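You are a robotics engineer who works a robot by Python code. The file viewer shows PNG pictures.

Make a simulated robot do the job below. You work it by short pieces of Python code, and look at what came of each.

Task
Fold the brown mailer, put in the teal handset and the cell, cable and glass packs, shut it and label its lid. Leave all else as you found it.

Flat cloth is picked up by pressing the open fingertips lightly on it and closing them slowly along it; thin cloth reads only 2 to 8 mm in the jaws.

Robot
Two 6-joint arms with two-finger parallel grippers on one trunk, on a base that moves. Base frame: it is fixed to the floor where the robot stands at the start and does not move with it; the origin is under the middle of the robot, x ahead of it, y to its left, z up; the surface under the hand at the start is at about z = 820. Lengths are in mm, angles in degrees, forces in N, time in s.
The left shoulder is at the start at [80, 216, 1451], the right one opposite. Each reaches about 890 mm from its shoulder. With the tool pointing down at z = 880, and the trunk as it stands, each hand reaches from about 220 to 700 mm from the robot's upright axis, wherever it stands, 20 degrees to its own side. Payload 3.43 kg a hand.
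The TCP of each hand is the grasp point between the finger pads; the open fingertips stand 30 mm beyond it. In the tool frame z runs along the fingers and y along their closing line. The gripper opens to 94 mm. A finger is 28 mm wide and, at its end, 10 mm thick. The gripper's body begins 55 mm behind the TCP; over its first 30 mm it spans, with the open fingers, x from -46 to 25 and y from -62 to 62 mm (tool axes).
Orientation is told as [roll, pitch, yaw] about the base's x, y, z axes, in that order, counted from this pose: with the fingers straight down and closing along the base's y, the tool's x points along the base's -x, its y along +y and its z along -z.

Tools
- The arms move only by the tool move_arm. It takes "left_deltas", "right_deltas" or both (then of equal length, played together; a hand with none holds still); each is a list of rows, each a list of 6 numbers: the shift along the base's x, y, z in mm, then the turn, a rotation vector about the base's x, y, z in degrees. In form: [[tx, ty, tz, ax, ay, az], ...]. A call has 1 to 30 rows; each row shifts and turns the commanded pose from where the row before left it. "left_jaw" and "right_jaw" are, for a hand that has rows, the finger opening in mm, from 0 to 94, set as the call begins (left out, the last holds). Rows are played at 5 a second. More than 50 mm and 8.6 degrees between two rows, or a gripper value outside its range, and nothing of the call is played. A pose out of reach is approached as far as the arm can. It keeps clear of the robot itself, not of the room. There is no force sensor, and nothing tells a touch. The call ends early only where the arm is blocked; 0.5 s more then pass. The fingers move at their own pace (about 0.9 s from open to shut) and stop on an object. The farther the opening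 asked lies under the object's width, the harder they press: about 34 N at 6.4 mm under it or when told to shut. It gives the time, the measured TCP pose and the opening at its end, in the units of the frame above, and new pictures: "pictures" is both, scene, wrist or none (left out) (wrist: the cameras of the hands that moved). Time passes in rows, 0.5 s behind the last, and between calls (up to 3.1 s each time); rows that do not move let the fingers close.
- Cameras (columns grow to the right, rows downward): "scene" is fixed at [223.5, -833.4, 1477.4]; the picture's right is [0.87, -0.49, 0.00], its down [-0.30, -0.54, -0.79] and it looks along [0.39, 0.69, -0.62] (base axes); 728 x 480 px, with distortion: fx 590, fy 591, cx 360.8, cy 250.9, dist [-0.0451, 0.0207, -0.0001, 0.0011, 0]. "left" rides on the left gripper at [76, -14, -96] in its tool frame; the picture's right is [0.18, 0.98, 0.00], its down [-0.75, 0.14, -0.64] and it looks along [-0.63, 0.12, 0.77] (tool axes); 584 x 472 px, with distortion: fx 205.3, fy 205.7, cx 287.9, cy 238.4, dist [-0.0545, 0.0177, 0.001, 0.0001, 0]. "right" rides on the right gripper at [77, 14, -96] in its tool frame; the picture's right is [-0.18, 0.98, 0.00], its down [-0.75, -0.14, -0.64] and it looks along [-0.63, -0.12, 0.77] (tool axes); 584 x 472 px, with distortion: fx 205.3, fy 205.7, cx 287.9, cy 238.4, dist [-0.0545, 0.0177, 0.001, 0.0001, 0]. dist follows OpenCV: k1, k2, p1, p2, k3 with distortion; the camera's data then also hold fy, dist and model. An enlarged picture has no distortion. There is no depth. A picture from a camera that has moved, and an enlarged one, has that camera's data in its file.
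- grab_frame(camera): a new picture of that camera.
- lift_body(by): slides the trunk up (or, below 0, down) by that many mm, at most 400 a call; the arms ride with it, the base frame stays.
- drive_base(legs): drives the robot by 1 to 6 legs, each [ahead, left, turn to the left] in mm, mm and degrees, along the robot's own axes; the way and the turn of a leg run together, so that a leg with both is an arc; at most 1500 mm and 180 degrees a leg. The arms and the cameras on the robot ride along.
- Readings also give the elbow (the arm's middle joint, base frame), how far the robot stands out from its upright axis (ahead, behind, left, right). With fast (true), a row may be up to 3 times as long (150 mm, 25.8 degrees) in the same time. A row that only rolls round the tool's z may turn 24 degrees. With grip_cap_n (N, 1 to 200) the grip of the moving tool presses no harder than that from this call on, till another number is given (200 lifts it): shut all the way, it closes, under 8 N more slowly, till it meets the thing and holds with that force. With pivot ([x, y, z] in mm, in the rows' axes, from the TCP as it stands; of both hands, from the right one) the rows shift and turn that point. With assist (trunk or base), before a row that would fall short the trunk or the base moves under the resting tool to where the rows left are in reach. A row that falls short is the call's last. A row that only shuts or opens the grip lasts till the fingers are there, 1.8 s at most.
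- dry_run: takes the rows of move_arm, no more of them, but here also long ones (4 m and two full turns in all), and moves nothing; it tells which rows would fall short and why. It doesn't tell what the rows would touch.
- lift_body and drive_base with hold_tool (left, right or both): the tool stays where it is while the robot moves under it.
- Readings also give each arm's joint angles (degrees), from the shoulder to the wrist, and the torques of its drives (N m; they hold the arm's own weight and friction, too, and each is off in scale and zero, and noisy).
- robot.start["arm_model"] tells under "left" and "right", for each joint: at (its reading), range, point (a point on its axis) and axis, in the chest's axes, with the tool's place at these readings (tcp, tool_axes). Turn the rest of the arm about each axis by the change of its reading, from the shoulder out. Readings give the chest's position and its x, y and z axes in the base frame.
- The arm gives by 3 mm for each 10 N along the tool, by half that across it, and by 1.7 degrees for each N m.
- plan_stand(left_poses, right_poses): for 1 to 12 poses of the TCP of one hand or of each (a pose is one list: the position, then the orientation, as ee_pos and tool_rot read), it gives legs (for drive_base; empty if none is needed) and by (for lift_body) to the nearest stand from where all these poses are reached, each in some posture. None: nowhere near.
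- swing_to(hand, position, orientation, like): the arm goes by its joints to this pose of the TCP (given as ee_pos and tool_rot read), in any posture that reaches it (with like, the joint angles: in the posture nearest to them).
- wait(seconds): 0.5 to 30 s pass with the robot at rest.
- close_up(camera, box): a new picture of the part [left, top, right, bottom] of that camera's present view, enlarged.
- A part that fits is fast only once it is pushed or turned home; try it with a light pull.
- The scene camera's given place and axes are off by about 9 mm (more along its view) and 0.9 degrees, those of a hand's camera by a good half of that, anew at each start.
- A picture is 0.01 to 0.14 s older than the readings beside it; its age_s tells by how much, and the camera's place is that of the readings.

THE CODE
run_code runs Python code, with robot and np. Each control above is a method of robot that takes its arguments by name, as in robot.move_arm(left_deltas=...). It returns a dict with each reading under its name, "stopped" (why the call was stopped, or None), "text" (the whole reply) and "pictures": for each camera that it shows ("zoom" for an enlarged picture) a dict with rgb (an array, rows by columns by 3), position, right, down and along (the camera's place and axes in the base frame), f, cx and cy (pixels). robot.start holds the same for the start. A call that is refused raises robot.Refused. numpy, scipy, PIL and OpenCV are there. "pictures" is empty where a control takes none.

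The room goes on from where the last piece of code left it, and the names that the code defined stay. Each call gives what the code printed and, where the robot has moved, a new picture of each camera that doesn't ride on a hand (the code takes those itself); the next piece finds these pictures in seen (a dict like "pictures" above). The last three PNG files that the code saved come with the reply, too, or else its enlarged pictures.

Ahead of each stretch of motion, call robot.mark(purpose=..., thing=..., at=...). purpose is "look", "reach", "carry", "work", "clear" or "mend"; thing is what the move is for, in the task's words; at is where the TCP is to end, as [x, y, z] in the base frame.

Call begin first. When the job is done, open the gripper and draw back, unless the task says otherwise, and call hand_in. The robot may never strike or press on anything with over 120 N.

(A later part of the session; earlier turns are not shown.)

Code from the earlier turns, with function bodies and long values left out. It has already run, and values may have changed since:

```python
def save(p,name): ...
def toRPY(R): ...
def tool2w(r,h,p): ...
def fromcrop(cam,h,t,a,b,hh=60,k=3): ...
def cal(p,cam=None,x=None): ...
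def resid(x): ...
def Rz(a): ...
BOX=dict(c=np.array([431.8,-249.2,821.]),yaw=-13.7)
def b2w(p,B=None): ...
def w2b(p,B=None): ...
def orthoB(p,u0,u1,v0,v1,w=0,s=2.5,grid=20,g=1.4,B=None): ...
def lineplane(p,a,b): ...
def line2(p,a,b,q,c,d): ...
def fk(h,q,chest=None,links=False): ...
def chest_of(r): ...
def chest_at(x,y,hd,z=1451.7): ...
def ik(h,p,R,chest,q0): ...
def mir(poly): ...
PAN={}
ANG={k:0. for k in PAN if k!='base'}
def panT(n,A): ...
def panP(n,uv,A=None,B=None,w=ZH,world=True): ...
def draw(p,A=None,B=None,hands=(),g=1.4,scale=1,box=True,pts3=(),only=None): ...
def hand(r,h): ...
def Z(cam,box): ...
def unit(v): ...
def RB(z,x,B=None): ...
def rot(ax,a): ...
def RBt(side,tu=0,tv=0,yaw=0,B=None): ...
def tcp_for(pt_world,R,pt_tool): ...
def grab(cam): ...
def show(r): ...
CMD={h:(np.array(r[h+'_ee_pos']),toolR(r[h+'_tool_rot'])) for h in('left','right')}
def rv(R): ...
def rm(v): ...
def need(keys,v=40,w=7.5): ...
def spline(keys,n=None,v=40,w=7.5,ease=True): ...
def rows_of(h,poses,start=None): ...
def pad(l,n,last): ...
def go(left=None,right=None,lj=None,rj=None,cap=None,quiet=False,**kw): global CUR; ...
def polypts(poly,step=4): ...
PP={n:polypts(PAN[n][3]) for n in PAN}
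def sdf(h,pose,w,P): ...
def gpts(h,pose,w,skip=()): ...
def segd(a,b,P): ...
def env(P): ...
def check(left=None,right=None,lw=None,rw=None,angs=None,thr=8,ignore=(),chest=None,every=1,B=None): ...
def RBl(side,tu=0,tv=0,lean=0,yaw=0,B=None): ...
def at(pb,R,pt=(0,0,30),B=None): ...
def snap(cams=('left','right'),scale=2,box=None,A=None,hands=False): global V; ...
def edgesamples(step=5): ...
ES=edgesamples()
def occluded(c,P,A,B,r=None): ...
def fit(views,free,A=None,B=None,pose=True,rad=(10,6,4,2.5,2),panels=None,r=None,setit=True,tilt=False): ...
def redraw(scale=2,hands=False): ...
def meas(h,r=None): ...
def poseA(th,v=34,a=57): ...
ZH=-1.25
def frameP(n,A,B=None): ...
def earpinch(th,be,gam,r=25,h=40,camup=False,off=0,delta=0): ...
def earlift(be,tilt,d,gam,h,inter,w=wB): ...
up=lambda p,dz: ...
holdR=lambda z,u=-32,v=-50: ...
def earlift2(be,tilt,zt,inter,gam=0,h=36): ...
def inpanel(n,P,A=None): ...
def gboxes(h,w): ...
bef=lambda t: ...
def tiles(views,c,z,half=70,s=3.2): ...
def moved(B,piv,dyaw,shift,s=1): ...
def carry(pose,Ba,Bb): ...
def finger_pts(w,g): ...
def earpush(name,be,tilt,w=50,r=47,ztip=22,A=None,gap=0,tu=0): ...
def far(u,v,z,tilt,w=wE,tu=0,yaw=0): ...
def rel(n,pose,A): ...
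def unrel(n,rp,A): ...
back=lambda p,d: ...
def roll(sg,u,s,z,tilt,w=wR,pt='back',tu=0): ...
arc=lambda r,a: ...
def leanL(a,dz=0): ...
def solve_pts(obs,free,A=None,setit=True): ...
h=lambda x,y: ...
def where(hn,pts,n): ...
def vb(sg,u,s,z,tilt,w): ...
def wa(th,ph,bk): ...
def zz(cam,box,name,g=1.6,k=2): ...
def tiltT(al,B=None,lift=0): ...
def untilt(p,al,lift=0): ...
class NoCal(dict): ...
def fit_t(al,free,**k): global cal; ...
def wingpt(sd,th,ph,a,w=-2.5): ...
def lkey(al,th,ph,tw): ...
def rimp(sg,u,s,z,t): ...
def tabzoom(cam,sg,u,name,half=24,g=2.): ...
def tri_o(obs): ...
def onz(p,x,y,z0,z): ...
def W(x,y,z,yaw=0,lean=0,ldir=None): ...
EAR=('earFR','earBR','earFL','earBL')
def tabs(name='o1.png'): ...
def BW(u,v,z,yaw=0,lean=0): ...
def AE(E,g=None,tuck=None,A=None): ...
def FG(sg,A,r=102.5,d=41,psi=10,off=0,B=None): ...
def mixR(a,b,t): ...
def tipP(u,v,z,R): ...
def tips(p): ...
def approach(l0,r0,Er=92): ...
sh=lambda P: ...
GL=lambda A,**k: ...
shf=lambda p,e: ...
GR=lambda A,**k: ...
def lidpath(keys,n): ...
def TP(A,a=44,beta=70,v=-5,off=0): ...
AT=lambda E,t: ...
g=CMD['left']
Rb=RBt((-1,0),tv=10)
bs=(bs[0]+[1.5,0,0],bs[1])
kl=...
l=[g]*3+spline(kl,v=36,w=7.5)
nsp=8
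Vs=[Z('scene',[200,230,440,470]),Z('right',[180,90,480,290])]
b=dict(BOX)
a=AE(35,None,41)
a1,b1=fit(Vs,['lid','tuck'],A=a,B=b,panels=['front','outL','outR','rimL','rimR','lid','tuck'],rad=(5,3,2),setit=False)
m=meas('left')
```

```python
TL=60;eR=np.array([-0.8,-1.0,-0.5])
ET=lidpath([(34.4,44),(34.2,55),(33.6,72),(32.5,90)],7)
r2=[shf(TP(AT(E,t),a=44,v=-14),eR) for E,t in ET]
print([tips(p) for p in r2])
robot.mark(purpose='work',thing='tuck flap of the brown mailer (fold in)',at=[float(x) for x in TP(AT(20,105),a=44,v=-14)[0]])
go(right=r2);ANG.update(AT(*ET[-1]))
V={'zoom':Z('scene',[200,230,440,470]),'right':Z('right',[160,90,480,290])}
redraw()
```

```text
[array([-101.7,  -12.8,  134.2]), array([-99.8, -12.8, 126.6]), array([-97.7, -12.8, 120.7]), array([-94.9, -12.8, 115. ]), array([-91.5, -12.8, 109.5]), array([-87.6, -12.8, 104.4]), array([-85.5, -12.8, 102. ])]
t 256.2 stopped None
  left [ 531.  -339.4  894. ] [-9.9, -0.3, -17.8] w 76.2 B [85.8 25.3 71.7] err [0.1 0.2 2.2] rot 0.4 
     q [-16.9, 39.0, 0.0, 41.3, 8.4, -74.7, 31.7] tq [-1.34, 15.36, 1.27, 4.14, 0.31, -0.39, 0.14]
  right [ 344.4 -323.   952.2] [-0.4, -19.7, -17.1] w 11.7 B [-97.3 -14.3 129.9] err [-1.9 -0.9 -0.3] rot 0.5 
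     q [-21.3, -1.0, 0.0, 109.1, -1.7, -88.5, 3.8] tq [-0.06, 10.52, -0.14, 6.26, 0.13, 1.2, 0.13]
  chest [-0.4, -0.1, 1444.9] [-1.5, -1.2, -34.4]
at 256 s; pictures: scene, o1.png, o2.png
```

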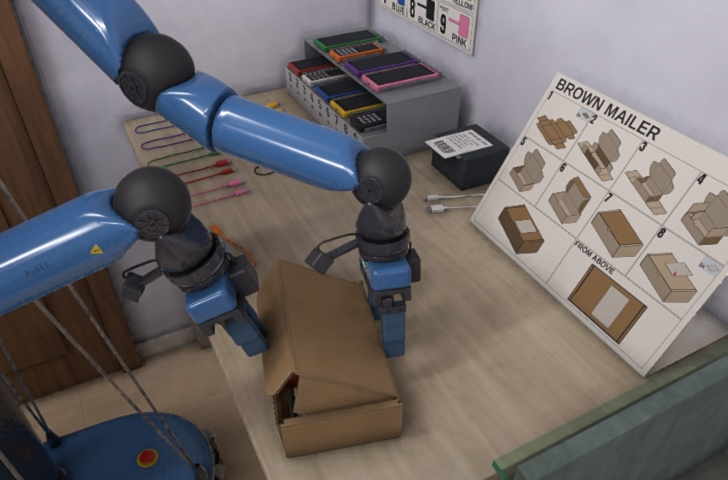

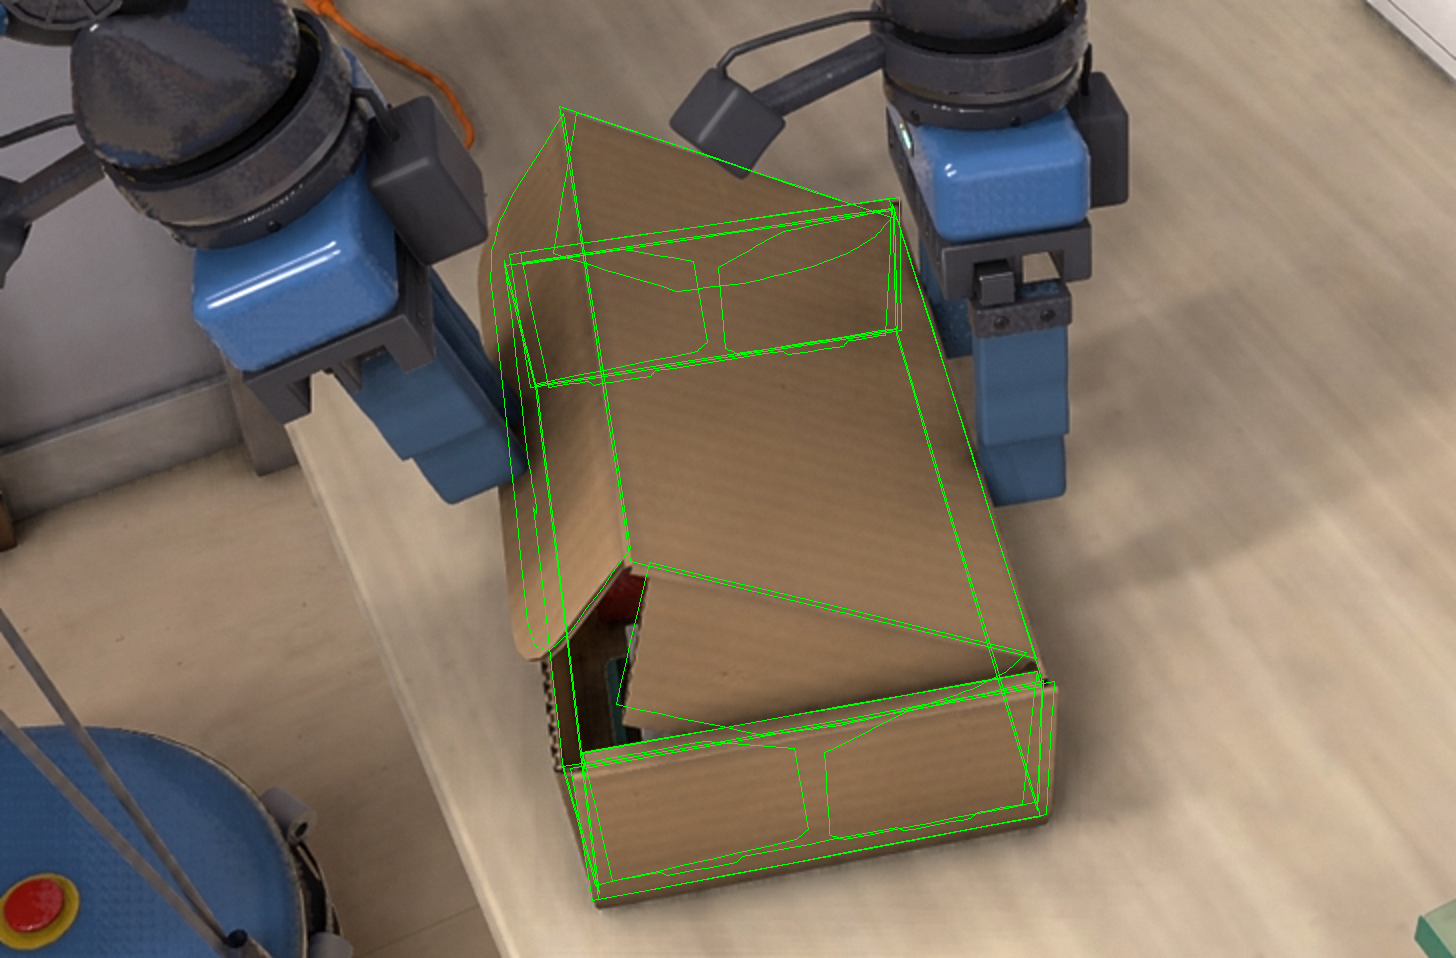

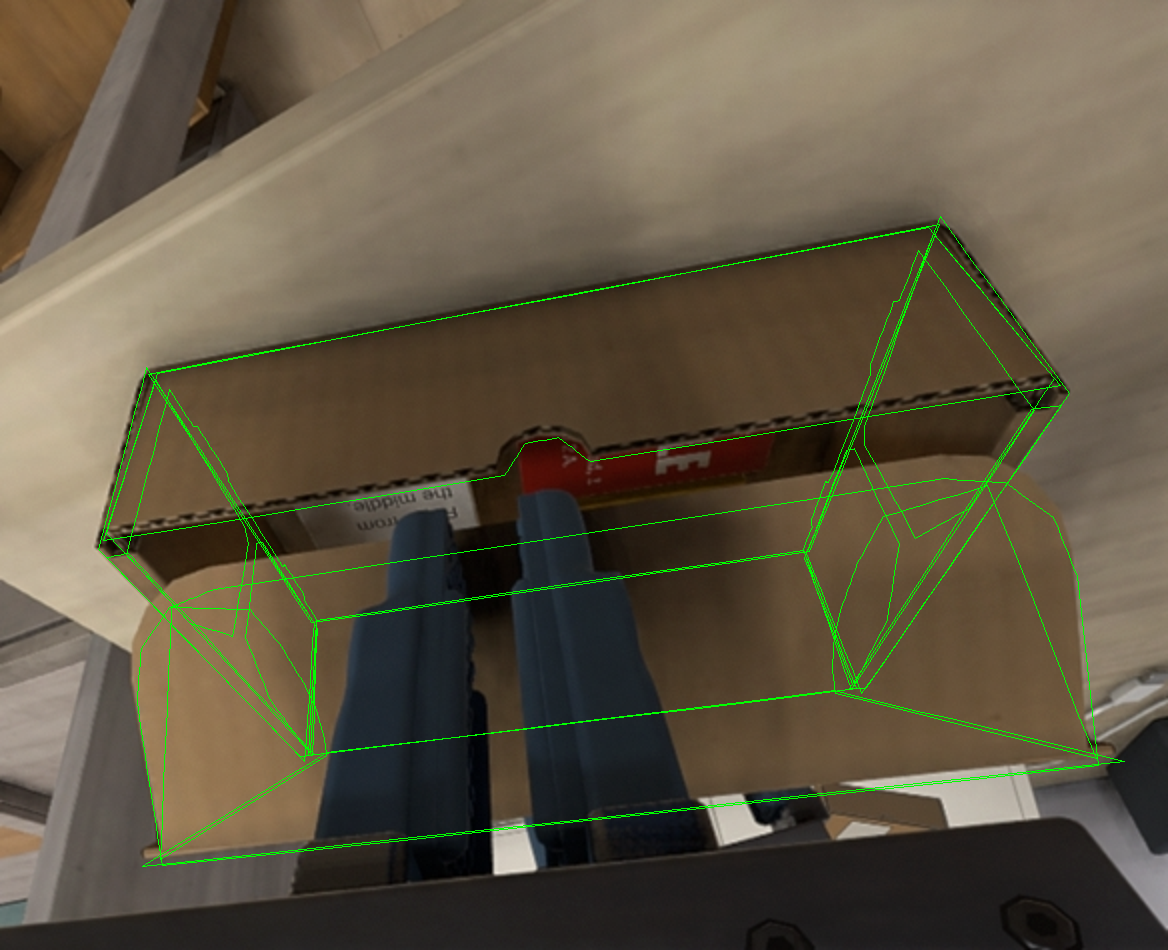

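```python
def setTuck(Ln):
    global TL
    k=Ln/TL
    PAN['tuck']=('lid',(280,0),(1,0),[(280+(x-280)*k,y) for x,y in PAN['tuck'][3]])
    for D_ in (ES,PP): D_['tuck'][:,0]=280+(D_['tuck'][:,0]-280)*k
    TL=Ln
Vs=list(V.values())
for Ln in (60,62,64):
    setTuck(Ln)
    for vs in ([Vs[0]],[Vs[1]],Vs):
        a1,b1=fit(vs,['lid','tuck'],A=AE(31.8,None,86),pose=False,panels=['lid','tuck'],rad=(4,3,2),setit=False)
setTuck(62)
a1,b1=fit(Vs,['lid','tuck','front'],A=AE(31.8,None,86),panels=['front','outL','outR','rimL','rimR','lid','tuck'],rad=(4,3,2),setit=False);print(np.round(w2b(b1['c']),1),180-a1['back']-a1['lid'])
BOX.update(b1);ANG.update(a1);redraw()
m=meas('right');print('rear corner',np.round(inpanel('tuck',m[0]+m[1]@[-14,0,30]),1),'tip',np.round(panP('tuck',[280+TL,0],world=False),1),'wall top',np.round(panP('front',[-140,50],world=False),1))
```

```text
fit c [ 441.5 -338.2  822.3] yaw -17.2 {'lid': 57.6, 'tuck': 84.9} med 0.40 180
fit c [ 441.5 -338.2  822.3] yaw -17.2 {'lid': 57.9, 'tuck': 88.2} med 0.23 69
fit c [ 441.5 -338.2  822.3] yaw -17.2 {'lid': 57.8, 'tuck': 85.0} med 0.39 237
fit c [ 441.5 -338.2  822.3] yaw -17.2 {'lid': 57.6, 'tuck': 86.1} med 0.36 180
fit c [ 441.5 -338.2  822.3] yaw -17.2 {'lid': 57.9, 'tuck': 87.8} med 0.21 93
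fit c [ 441.5 -338.2  822.3] yaw -17.2 {'lid': 57.8, 'tuck': 86.2} med 0.34 260
fit c [ 441.5 -338.2  822.3] yaw -17.2 {'lid': 57.5, 'tuck': 87.1} med 0.30 181
fit c [ 441.5 -338.2  822.3] yaw -17.2 {'lid': 57.7, 'tuck': 90.5} med 0.18 93
fit c [ 441.5 -338.2  822.3] yaw -17.2 {'lid': 57.6, 'tuck': 87.5} med 0.31 264
fit c [ 440.9 -338.4  822.3] yaw -17.1 {'lid': 57.7, 'tuck': 86.9, 'front': 85.3} med 0.38 591
[-0.6 -0.4  0. ] 31.809887826851238
rear corner [322.6 -14.   -1.3] tip [-84.1   0.   90.2] wall top [-76.1  50.   67.6]
at 256 s; pictures: o1.png, o2.png
```

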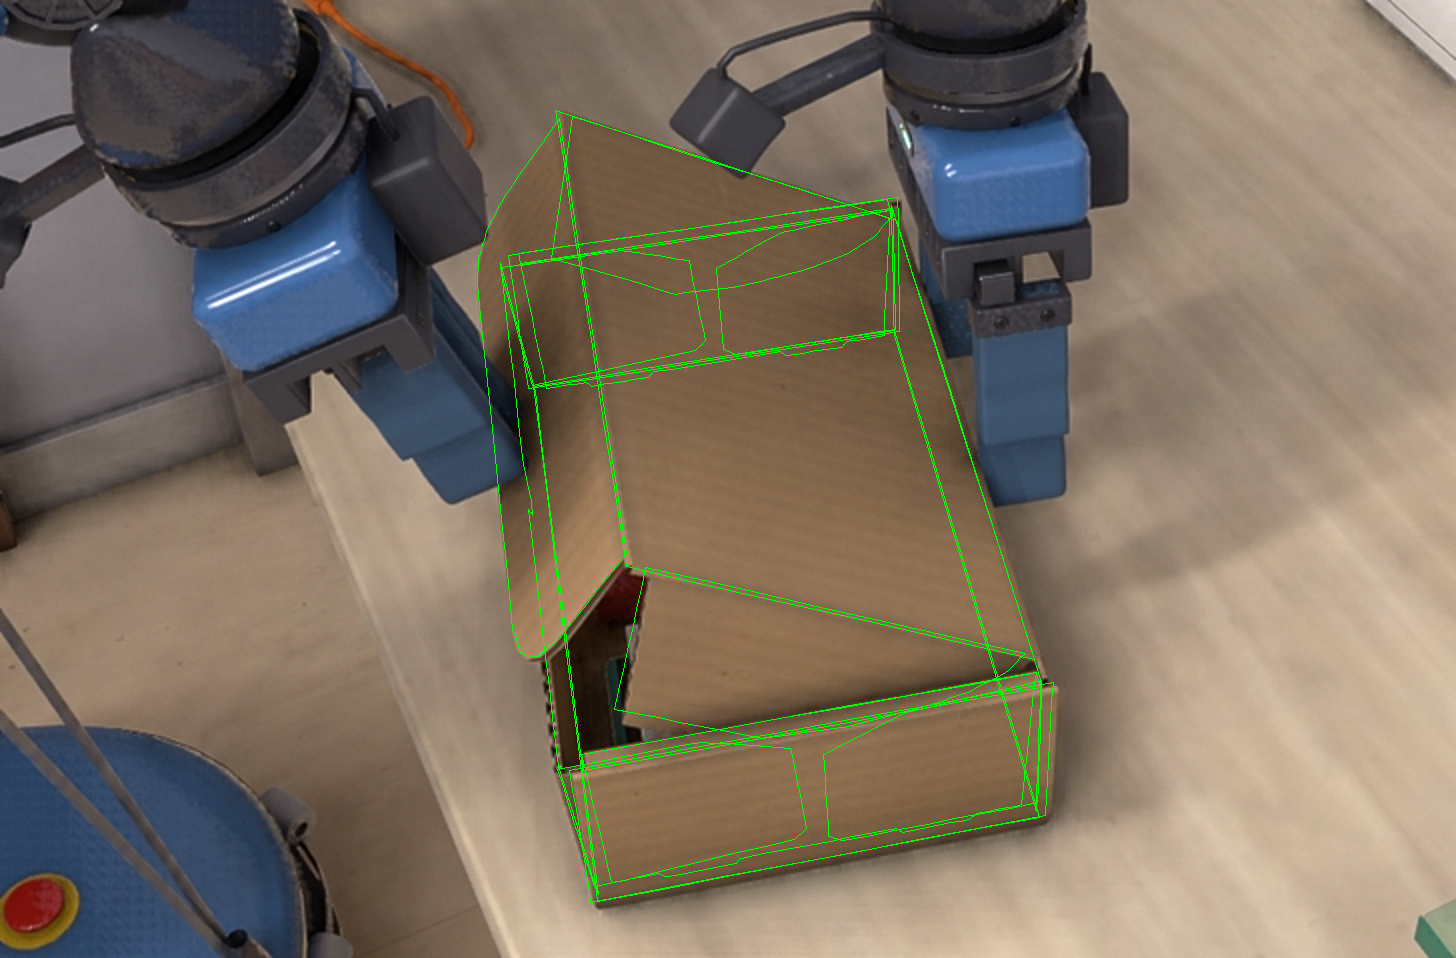

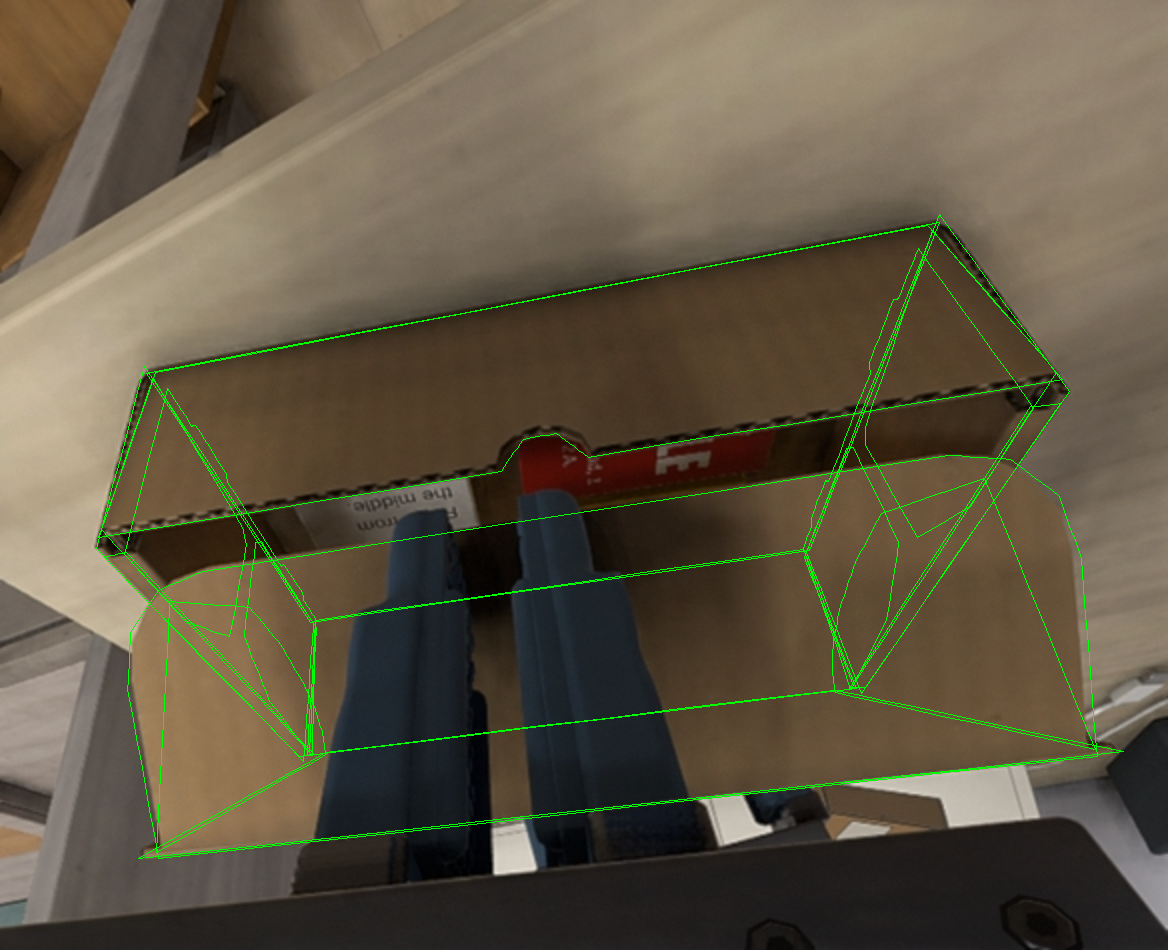

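```python
TPa=lambda E,t:TP(AT(E,t),a=42.6,v=-14)
eR=TPa(31.8,86.9)[0]-CMD['right'][0];print(eR)
ET=lidpath([(31.8,86.9),(31,97),(29.5,104),(27,105.5)],5)
r2=[shf(TPa(E,t),eR) for E,t in ET]
go(right=r2);ANG.update(AT(*ET[-1]))
V={'zoom':Z('scene',[200,230,440,470]),'right':Z('right',[160,90,480,290])}
a1,b1=fit(list(V.values()),['lid','tuck'],panels=['front','outL','outR','rimL','rimR','lid','tuck'],rad=(4,3,2),setit=False);print(np.round(w2b(b1['c']),1),180-a1['back']-a1['lid'])
BOX.update(b1);ANG.update(a1);redraw()
m=meas('right');print('rear corner',np.round(inpanel('tuck',m[0]+m[1]@[-14,0,30]),1),'tip',np.round(panP('tuck',[280+TL,0],world=False),1),'wall top',np.round(panP('front',[-140,50],world=False),1))
```

```text
[-3.01 -0.83  0.26]
t 257.5 stopped None
  left [ 531.  -339.4  894. ] [-9.9, -0.3, -17.8] w 76.2 B [86.4 25.6 71.7] err [0.1 0.2 2.2] rot 0.4 
     q [-16.9, 39.0, 0.0, 41.4, 8.4, -74.8, 31.7] tq [-1.35, 15.34, 1.28, 4.04, 0.31, -0.27, 0.14]
  right [ 355.  -324.7  933.5] [-0.4, -19.4, -17.1] w 11.6 B [-86.1 -12.3 111.2] err [-0.8  0.3 -1.5] rot 0.7 
     q [-21.2, 0.1, 0.0, 104.6, -1.7, -85.3, 3.9] tq [-0.48, 11.04, -0.3, 7.31, 0.07, 1.28, 0.13]
  chest [-0.3, -0.3, 1444.9] [-1.5, -1.2, -34.4]
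fit c [ 441.3 -338.5  822.3] yaw -17.2 {'lid': 62.6, 'tuck': 106.2} med 0.27 507
[ 0.5 -0.   0. ] 26.918687952374242
rear corner [324.1 -12.5  -1.6] tip [-65.9   0.   69.8] wall top [-76.1  50.   67.6]
at 258 s; pictures: scene, o1.png, o2.png
```

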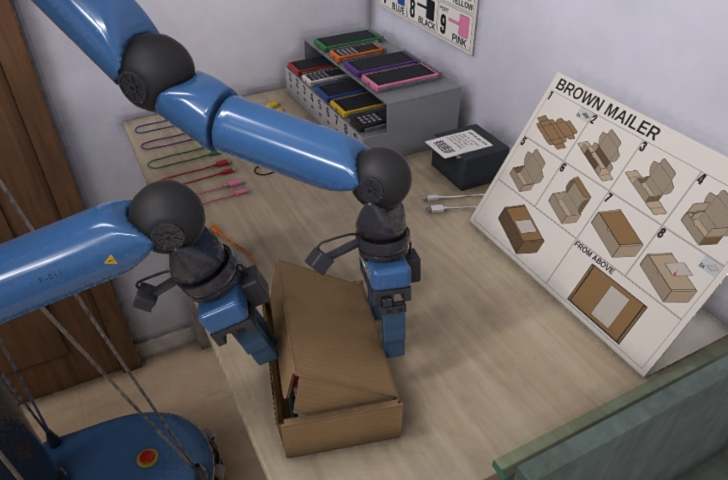

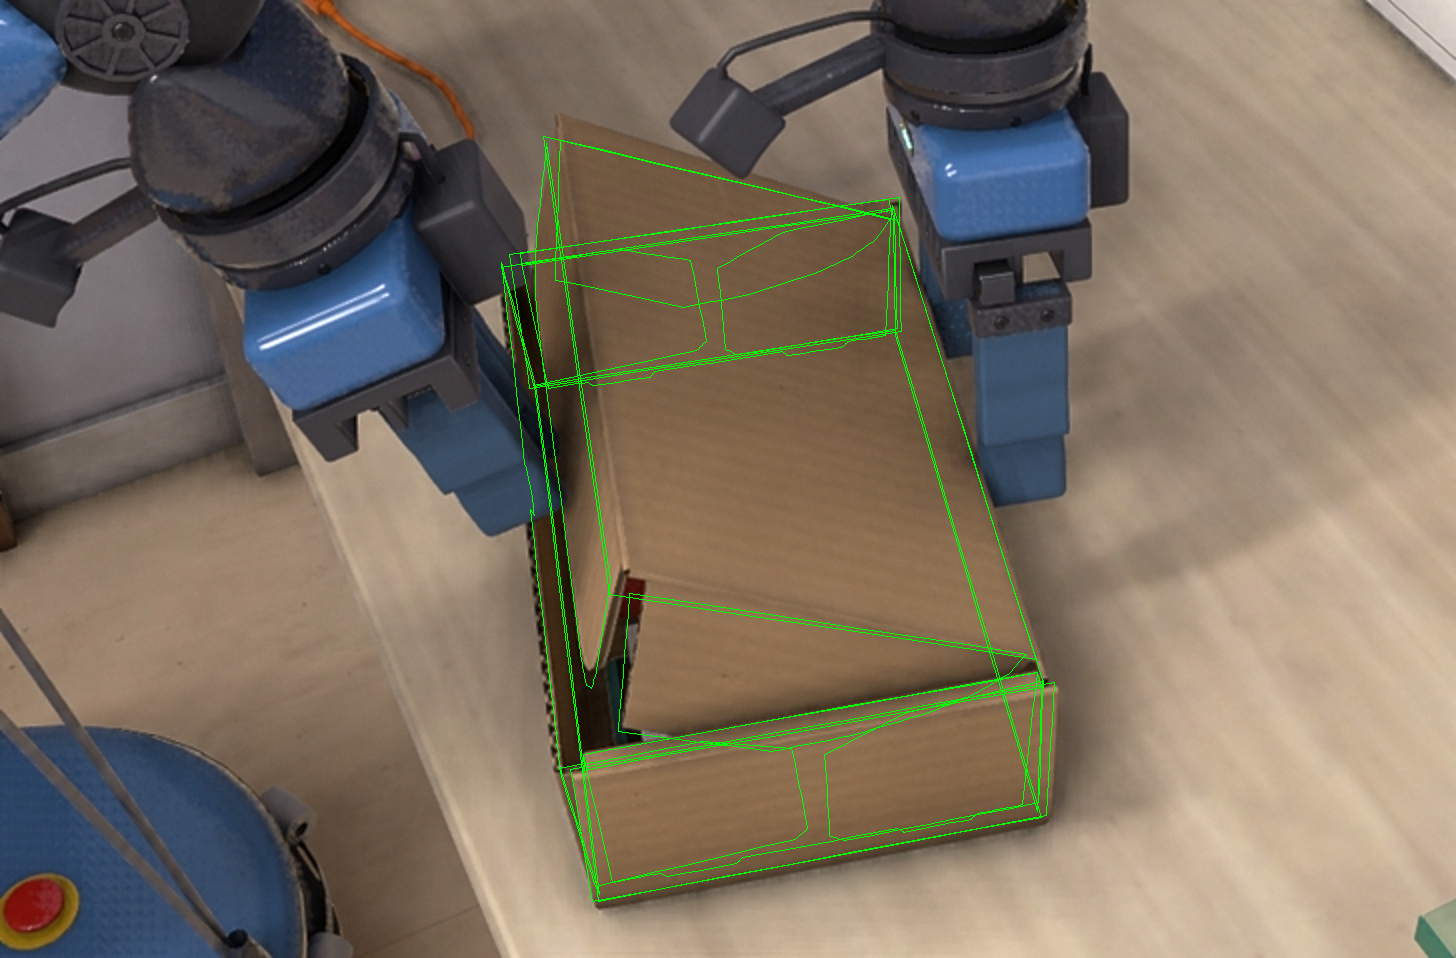

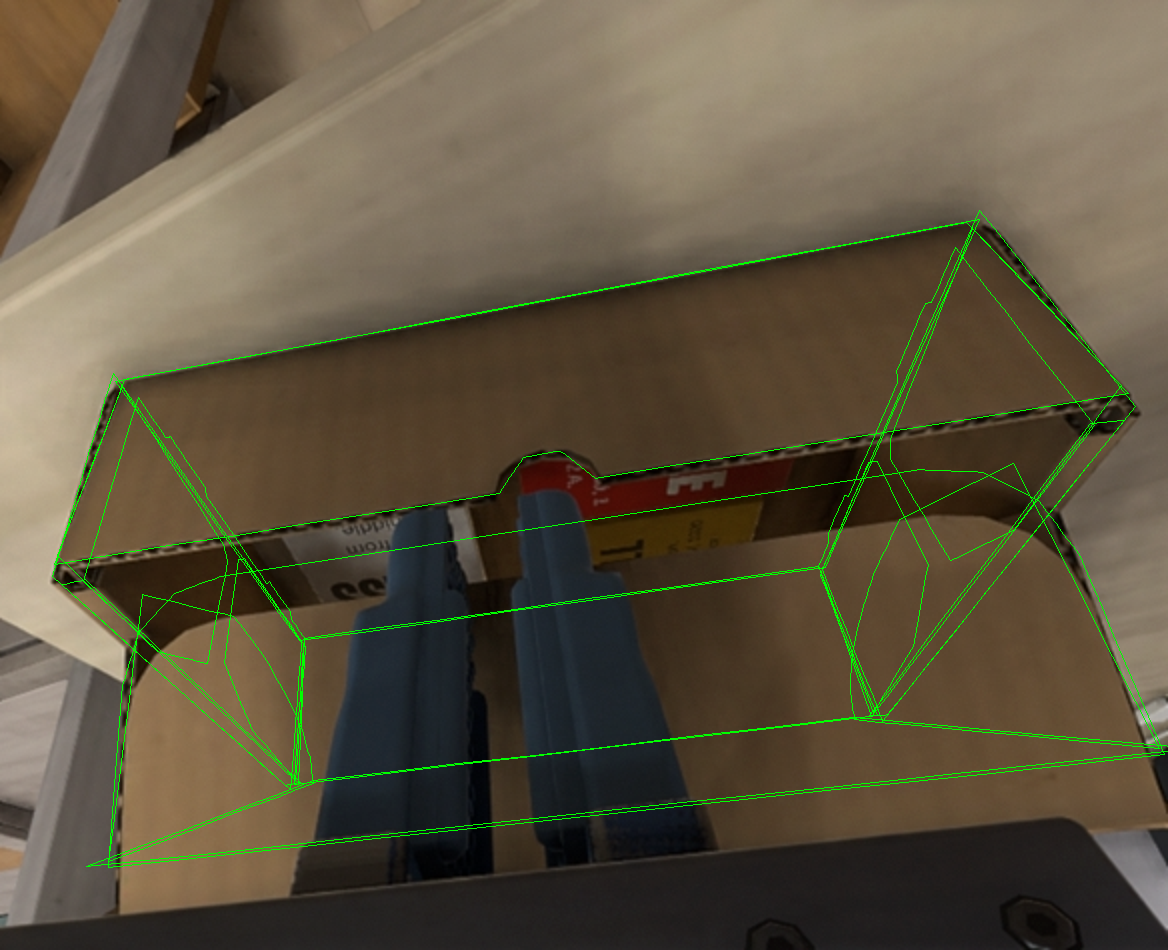

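```python
a1,b1=fit(list(V.values()),['lid','tuck'],A=AE(31.2,None,105),panels=['front','outL','outR','rimL','rimR','lid','tuck'],rad=(4,3,2),setit=False);print(np.round(w2b(b1['c']),1),180-a1['back']-a1['lid'])
BOX.update(b1);ANG.update(a1)
m=meas('right');print('rear corner',np.round(inpanel('tuck',m[0]+m[1]@[-14,0,30]),1),'tip',np.round(panP('tuck',[280+TL,0],world=False),1))
p=zz('right',[380,150,500,290],'o1.png',g=1.8,k=2)
p=zz('scene',[265,345,410,460],'o2.png',g=1.7,k=2)
save(draw(cal(V['zoom']),scale=2,g=1.3),'o3.png')
```

```text
fit c [ 441.3 -338.6  822.3] yaw -17.2 {'lid': 58.0, 'tuck': 105.8} med 0.27 566
[-0.  -0.1  0. ] 31.481286578253382
rear corner [334.9 -12.4  -0.3] tip [-65.7   0.   80.8]
at 258 s; pictures: o1.png, o2.png, o3.png
```

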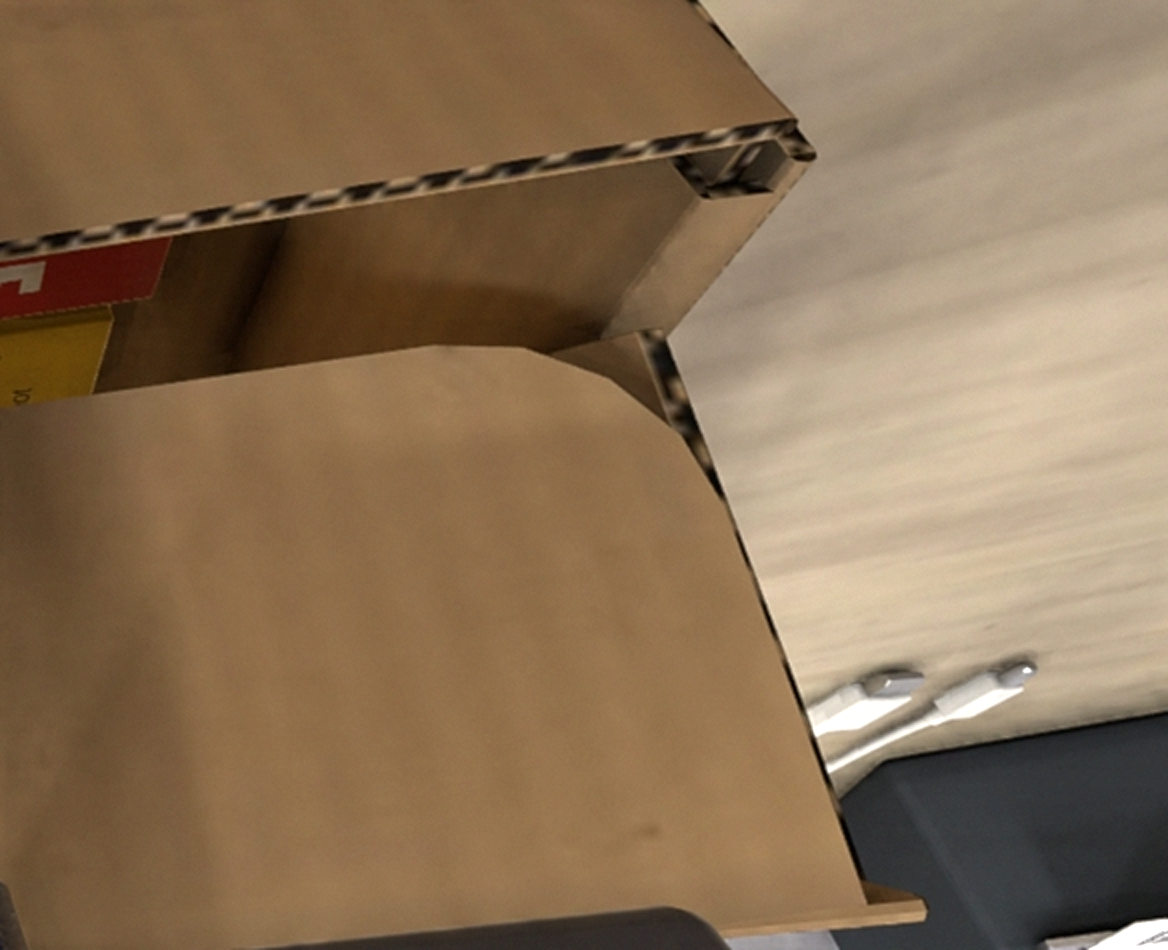

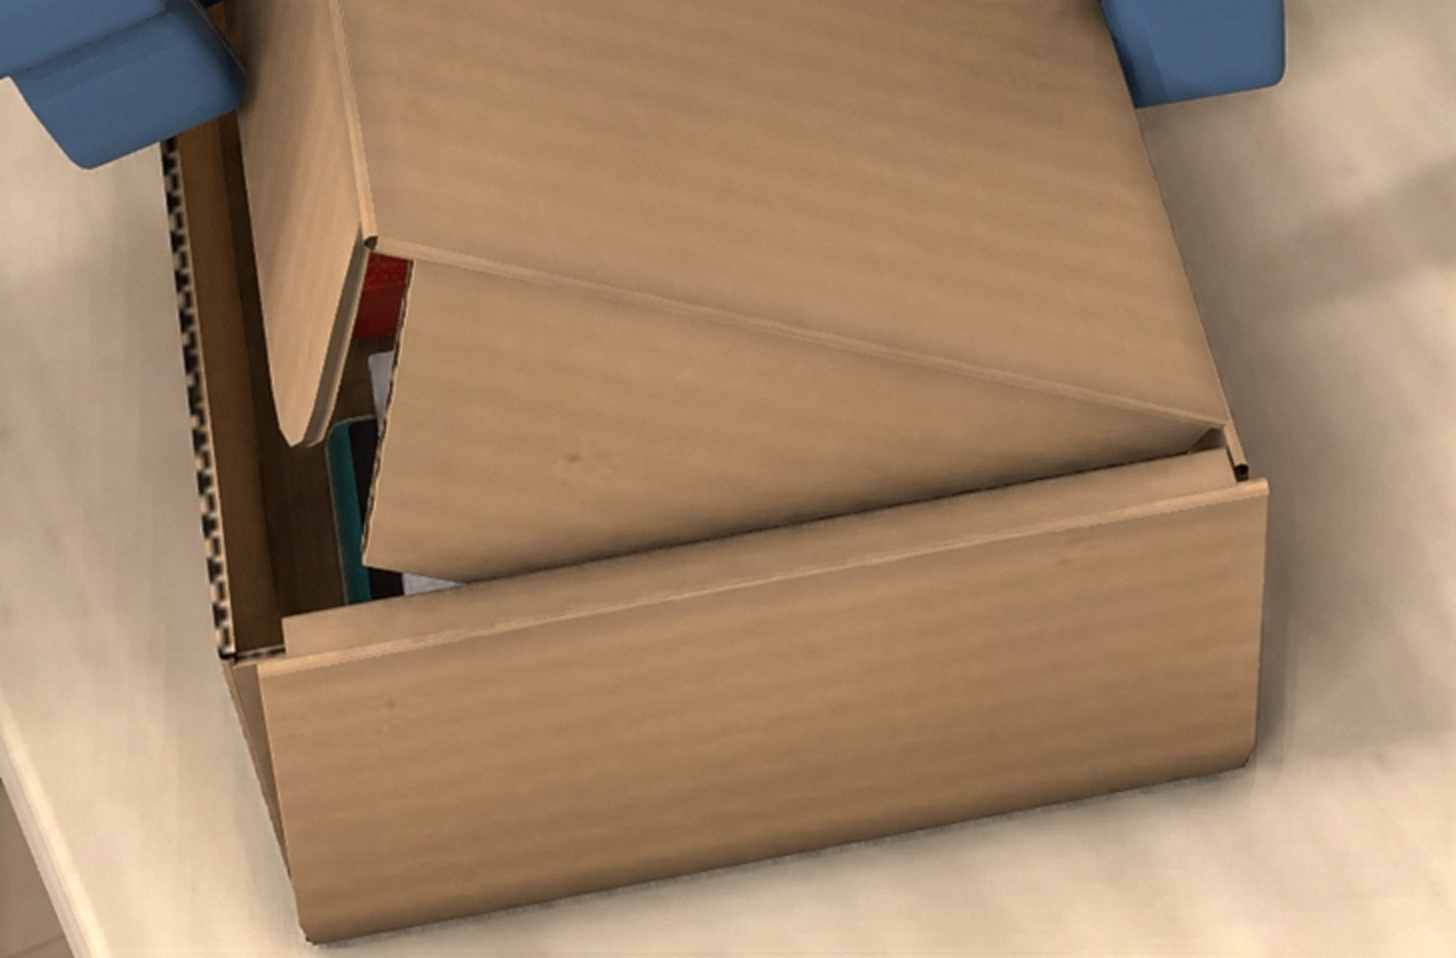

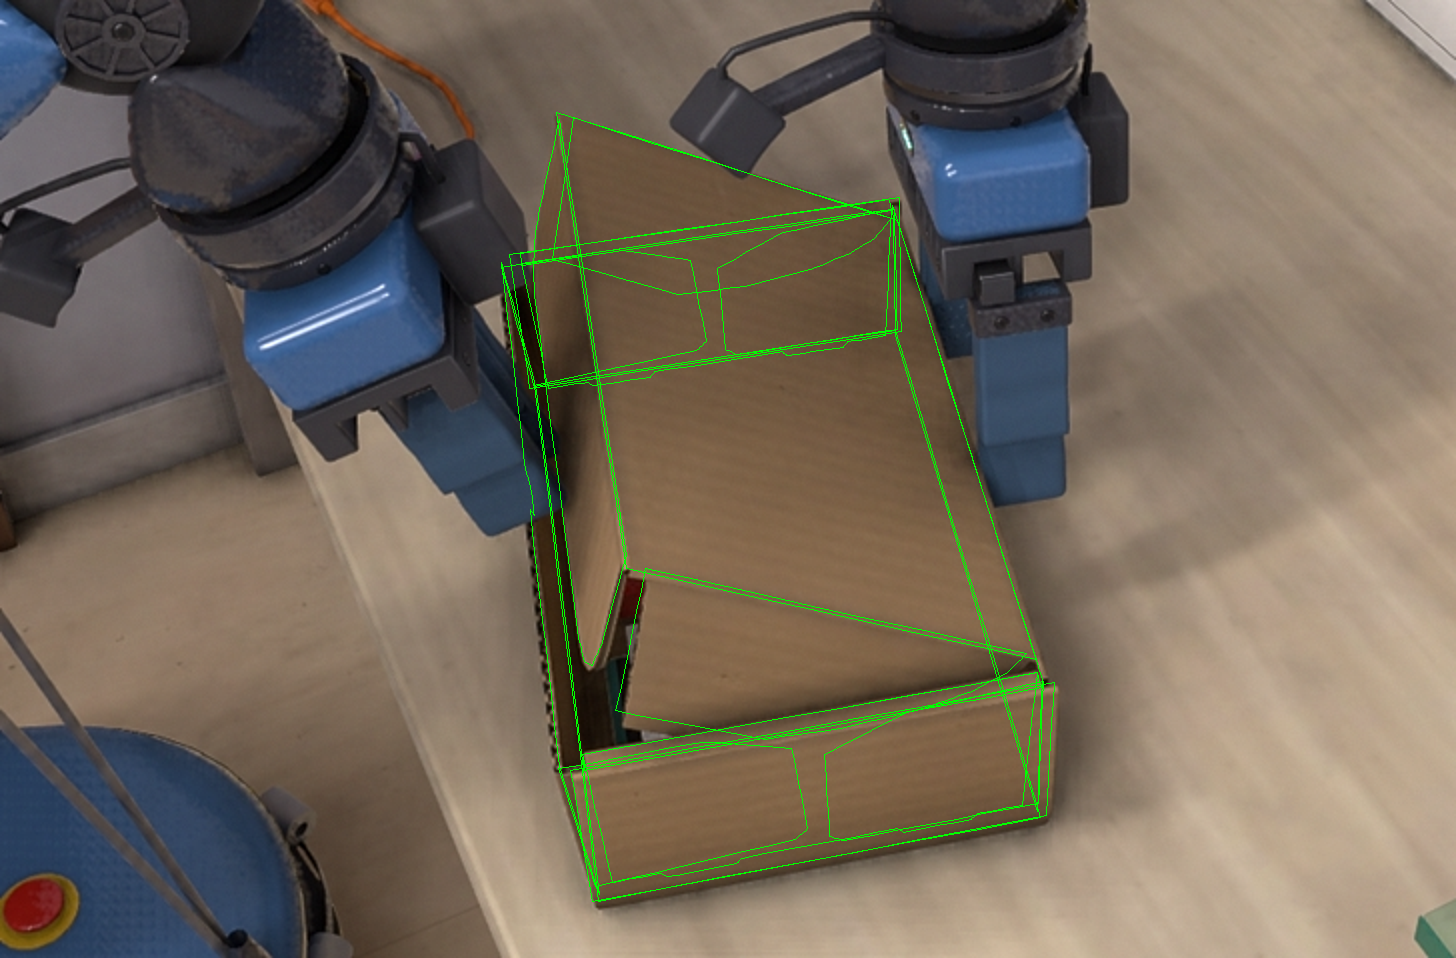

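```python
WJ=40;VT=-15
def CP(A,a=34,beta=58,off=0,v=VT):
    R=RBt((0,-1),tu=-(90-beta));p=panP('tuck',[280+a,v],A,w=ZH-1.25-off)
    return (tcp_for(p,R,(0,WJ/2,30)),R)
E1=31.5;g=CMD['right']
c0=CP(AT(E1,60),a=35,off=5)
def lerpR(t): return mixR(g[1],c0[1],t)
k=[g,tipP(-92,-13,96,lerpR(0.10)),tipP(-104,-14,128,lerpR(0.33)),tipP(-90,-15,156,lerpR(0.68)),tipP(-73,-15,150,lerpR(0.92)),c0]
r1=spline(k,v=30,w=8)
taus=[68,80,91,100,104.5]
r2=[CP(AT(E1,t),off=-0.8) for t in taus]
print(len(r1),[tips(p) for p in r1+r2])
As=[AT(E1,t) for t in [95,80,66]]+[AT(E1,60)]*(len(r1)-3)+[AT(E1,t) for t in taus]
check(None,r1+r2,76,[12,12,20,35,40],angs=As,ignore=EAR,thr=6)
```

```text
13 [array([-85.1, -12.7,  90. ]), array([-94.8, -13.2, 100.4]), array([-100.8,  -13.6,  112.9]), array([-103.9,  -13.9,  124.6]), array([-103.2,  -14.1,  133.7]), array([-100.6,  -14.4,  142.6]), array([-96.8, -14.7, 150.3]), array([-92.4, -14.9, 155.1]), array([-87.9, -15. , 155.9]), array([-82.3, -15.1, 154.6]), array([-75.9, -15. , 151.7]), array([-69.1, -15. , 145.1]), array([-66.2, -15. , 140. ]), array([-60. , -15. , 131.4]), array([-55.3, -15. , 126.1]), array([-50.1, -15. , 122.2]), array([-45.3, -15. , 119.8]), array([-42.8, -15. , 118.9])]
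 0 |L J[-17  39  40   9 -74  32] back:tip 1.6 lid:tip 1.5 |R J[-21  -2 107  -2 -85   0] tuck:tip 0.7
 1 |L J[-17  39  40   9 -74  32] back:tip 1.6 lid:tip 1.5 |R J[-22  -3 111  -3 -86  -7] tuck:tip 1.4
 2 |L J[-17  39  40   9 -74  32] back:tip 1.6 lid:tip 1.5 |R J[-22  -4 114  -4 -87 -14] tuck:tip 3.0
 3 |L J[-17  39  40   9 -74  32] back:tip 1.6 lid:tip 1.5 |R J[-23  -5 117  -4 -88 -22]
 4 |L J[-17  39  40   9 -74  32] back:tip 1.6 lid:tip 1.5 |R J[-23  -5 118  -5 -89 -29]
 5 |L J[-17  39  40   9 -74  32] back:tip 1.6 lid:tip 1.5 |R J[-23  -5 119  -5 -89 -36]
 6 |L J[-17  39  40   9 -74  32] back:tip 1.6 lid:tip 1.5 |R J[-23  -5 120  -5 -89 -44]
 7 |L J[-17  39  40   9 -74  32] back:tip 1.6 lid:tip 1.5 |R J[-23  -5 120  -5 -88 -52]
 8 |L J[-17  39  40   9 -74  32] back:tip 1.6 lid:tip 1.5 |R J[-23  -5 120  -5 -87 -59]
 9 |L J[-17  39  40   9 -74  32] back:tip 1.6 lid:tip 1.5 |R J[-22  -5 119  -4 -85 -67]
10 |L J[-17  39  40   9 -74  32] back:tip 1.6 lid:tip 1.5 |R J[-22  -4 118  -3 -83 -75] |hands 35
11 |L J[-17  39  40   9 -74  32] back:tip 1.6 lid:tip 1.5 |R J[-21  -4 117  -3 -81 -83] |hands 28
12 |L J[-17  39  40   9 -74  32] back:tip 1.6 lid:tip 1.5 |R J[-21  -4 116  -2 -79 -86] |hands 26
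13 |L J[-17  39  40   9 -74  32] back:tip 1.6 lid:tip 1.5 |R J[-21  -4 113  -2 -78 -86] lid:tip 4.9 tuck:tip 1.1 |hands 24
14 |L J[-17  39  40   9 -74  32] back:tip 1.6 lid:tip 1.5 |R J[-21  -3 112  -2 -77 -86] lid:tip 3.1 tuck:tip 1.4 |hands 23
15 |L J[-17  39  40   9 -74  32] back:tip 1.6 lid:tip 1.5 |R J[-21  -2 110  -2 -76 -86] lid:tip 2.7 tuck:tip 1.6 |hands 18
16 |L J[-17  39  40   9 -74  32] back:tip 1.6 lid:tip 1.5 |R J[-21  -2 109  -2 -75 -86] lid:tip 3.0 tuck:tip 1.8 |hands 15
17 |L J[-17  39  40   9 -74  32] back:tip 1.6 lid:tip 1.5 |R J[-21  -1 109  -2 -75 -86] lid:tip 3.6 tuck:tip 1.8 |hands 14
at 258 s; pictures: none, as the robot has not moved
```

```python
VT=-24
c0=CP(AT(E1,60),a=35,off=5,v=VT)
k=[g,tipP(-92,-14,96,lerpR(0.10)),tipP(-104,-17,128,lerpR(0.33)),tipP(-90,-22,156,lerpR(0.68)),tipP(-73,-24,150,lerpR(0.92)),c0]
r1=spline(k,v=30,w=8.3)
r2=[CP(AT(E1,t),off=-0.8,v=VT) for t in taus]
print(robot.dry_run(right_deltas=rows_of('right',r1+r2))['text'])
robot.mark(purpose='mend',thing='tuck flap and lid of the brown mailer (new hold after the fingertips slid)',at=[float(x) for x in r2[-1][0]])
go(right=r1+r2,rj=WJ);ANG.update(AT(E1,104.5))
V={'zoom':Z('scene',[200,230,440,470]),'right':grab('right')}
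redraw(hands=False)
where('right',[(20,30)],'tuck');where('right',[(-20,30)],'lid')
```

```text
every row is in reach
t 261.4 stopped None
  left [ 533.4 -339.3  893.3] [-10.2, -0.2, -17.5] w 76.1 B [88.2 26.5 71. ] err [2.5 0.3 1.5] rot 0.3 
     q [-16.6, 39.0, 0.0, 41.2, 8.7, -74.6, 31.5] tq [-1.98, 15.41, 1.3, 3.87, 0.51, -0.57, -0.08]
  right [ 376.3 -343.8  965.7] [-32.7, 0.0, 73.0] w 39.6 B [-60.5 -24.2 143.4] err [-1.8  0.3 -0.9] rot 0.7 
     q [-19.1, -2.0, 0.0, 109.1, -1.1, -74.6, -88.2] tq [0.15, 10.4, -0.28, 6.01, 0.08, 1.2, 0.17]
  chest [-0.6, 0.1, 1444.9] [-1.4, -1.2, -34.4]
20 30 [-61.2 -24.2 107.3] [315.3 -24.2  -2.8]
-20 30 [-27.5 -24.1 129. ] [255.2 -24.1  -2.7]
at 261 s; pictures: scene, o1.png, o2.png
```

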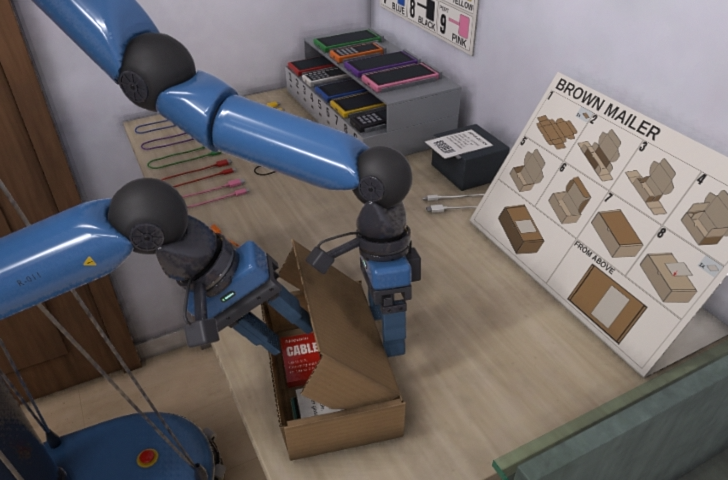

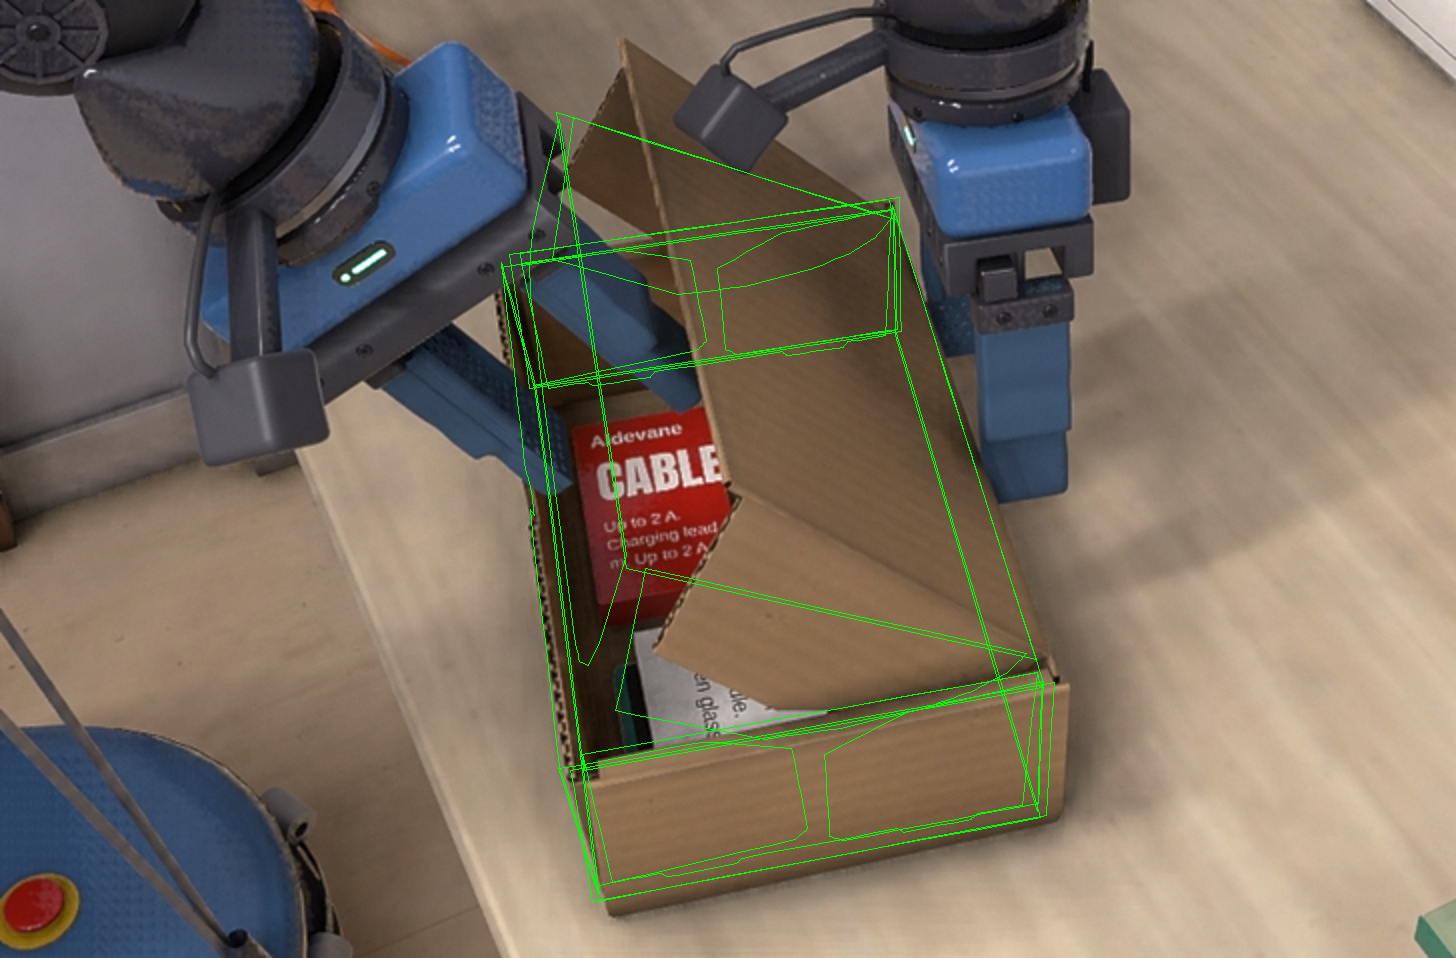

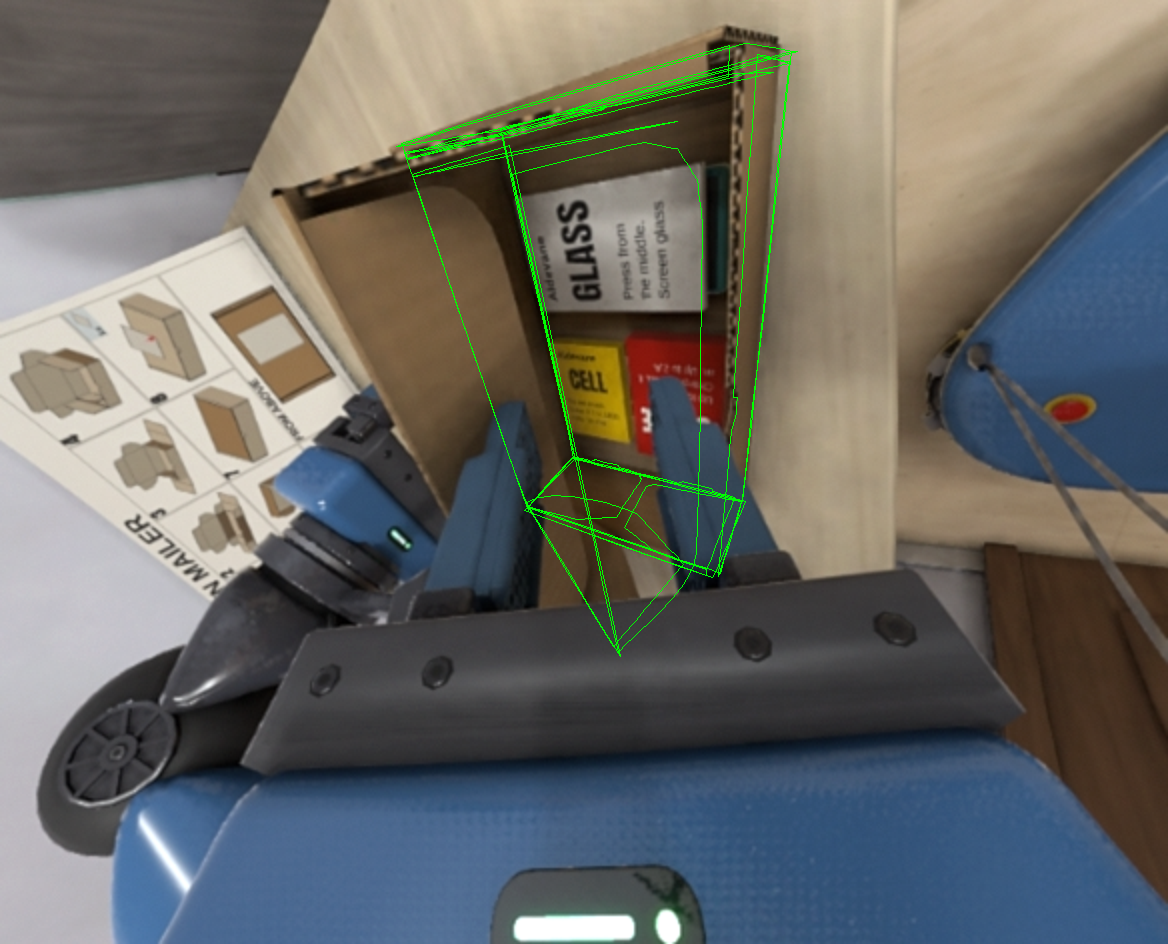

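```python
Vs=[Z('scene',[200,220,440,470]),grab('right')]
hh=lambda x,y:(np.array([x,y])+.5)/2-.5
b=dict(BOX);b['c']=b2w([2,-2,0]);b['yaw']+=1.3
a=AE(47,86,138)
a1,b1=fit(Vs,['lid','tuck','dustR'],A=a,B=b,panels=['front','outL','outR','rimL','rimR','lid','tuck','dustR'],rad=(8,5,3,2),setit=False);print(np.round(w2b(b1['c']),1),180-a1['back']-a1['lid'])
save(draw(cal(Vs[0]),a1,b1,scale=2,g=1.4),'o1.png');save(draw(cal(Vs[1]),a1,b1,scale=2,g=1.2),'o2.png')
p=zz('scene',[265,330,425,460],'o3.png',g=1.7,k=2)
```

```text
fit c [ 441.5 -340.7  822.3] yaw -15.8 {'lid': 41.7, 'tuck': 142.4, 'dustR': 86.3} med 0.38 727
[ 0.8 -2.   0. ] 47.84754270482716
at 261 s; pictures: o1.png, o2.png, o3.png
```

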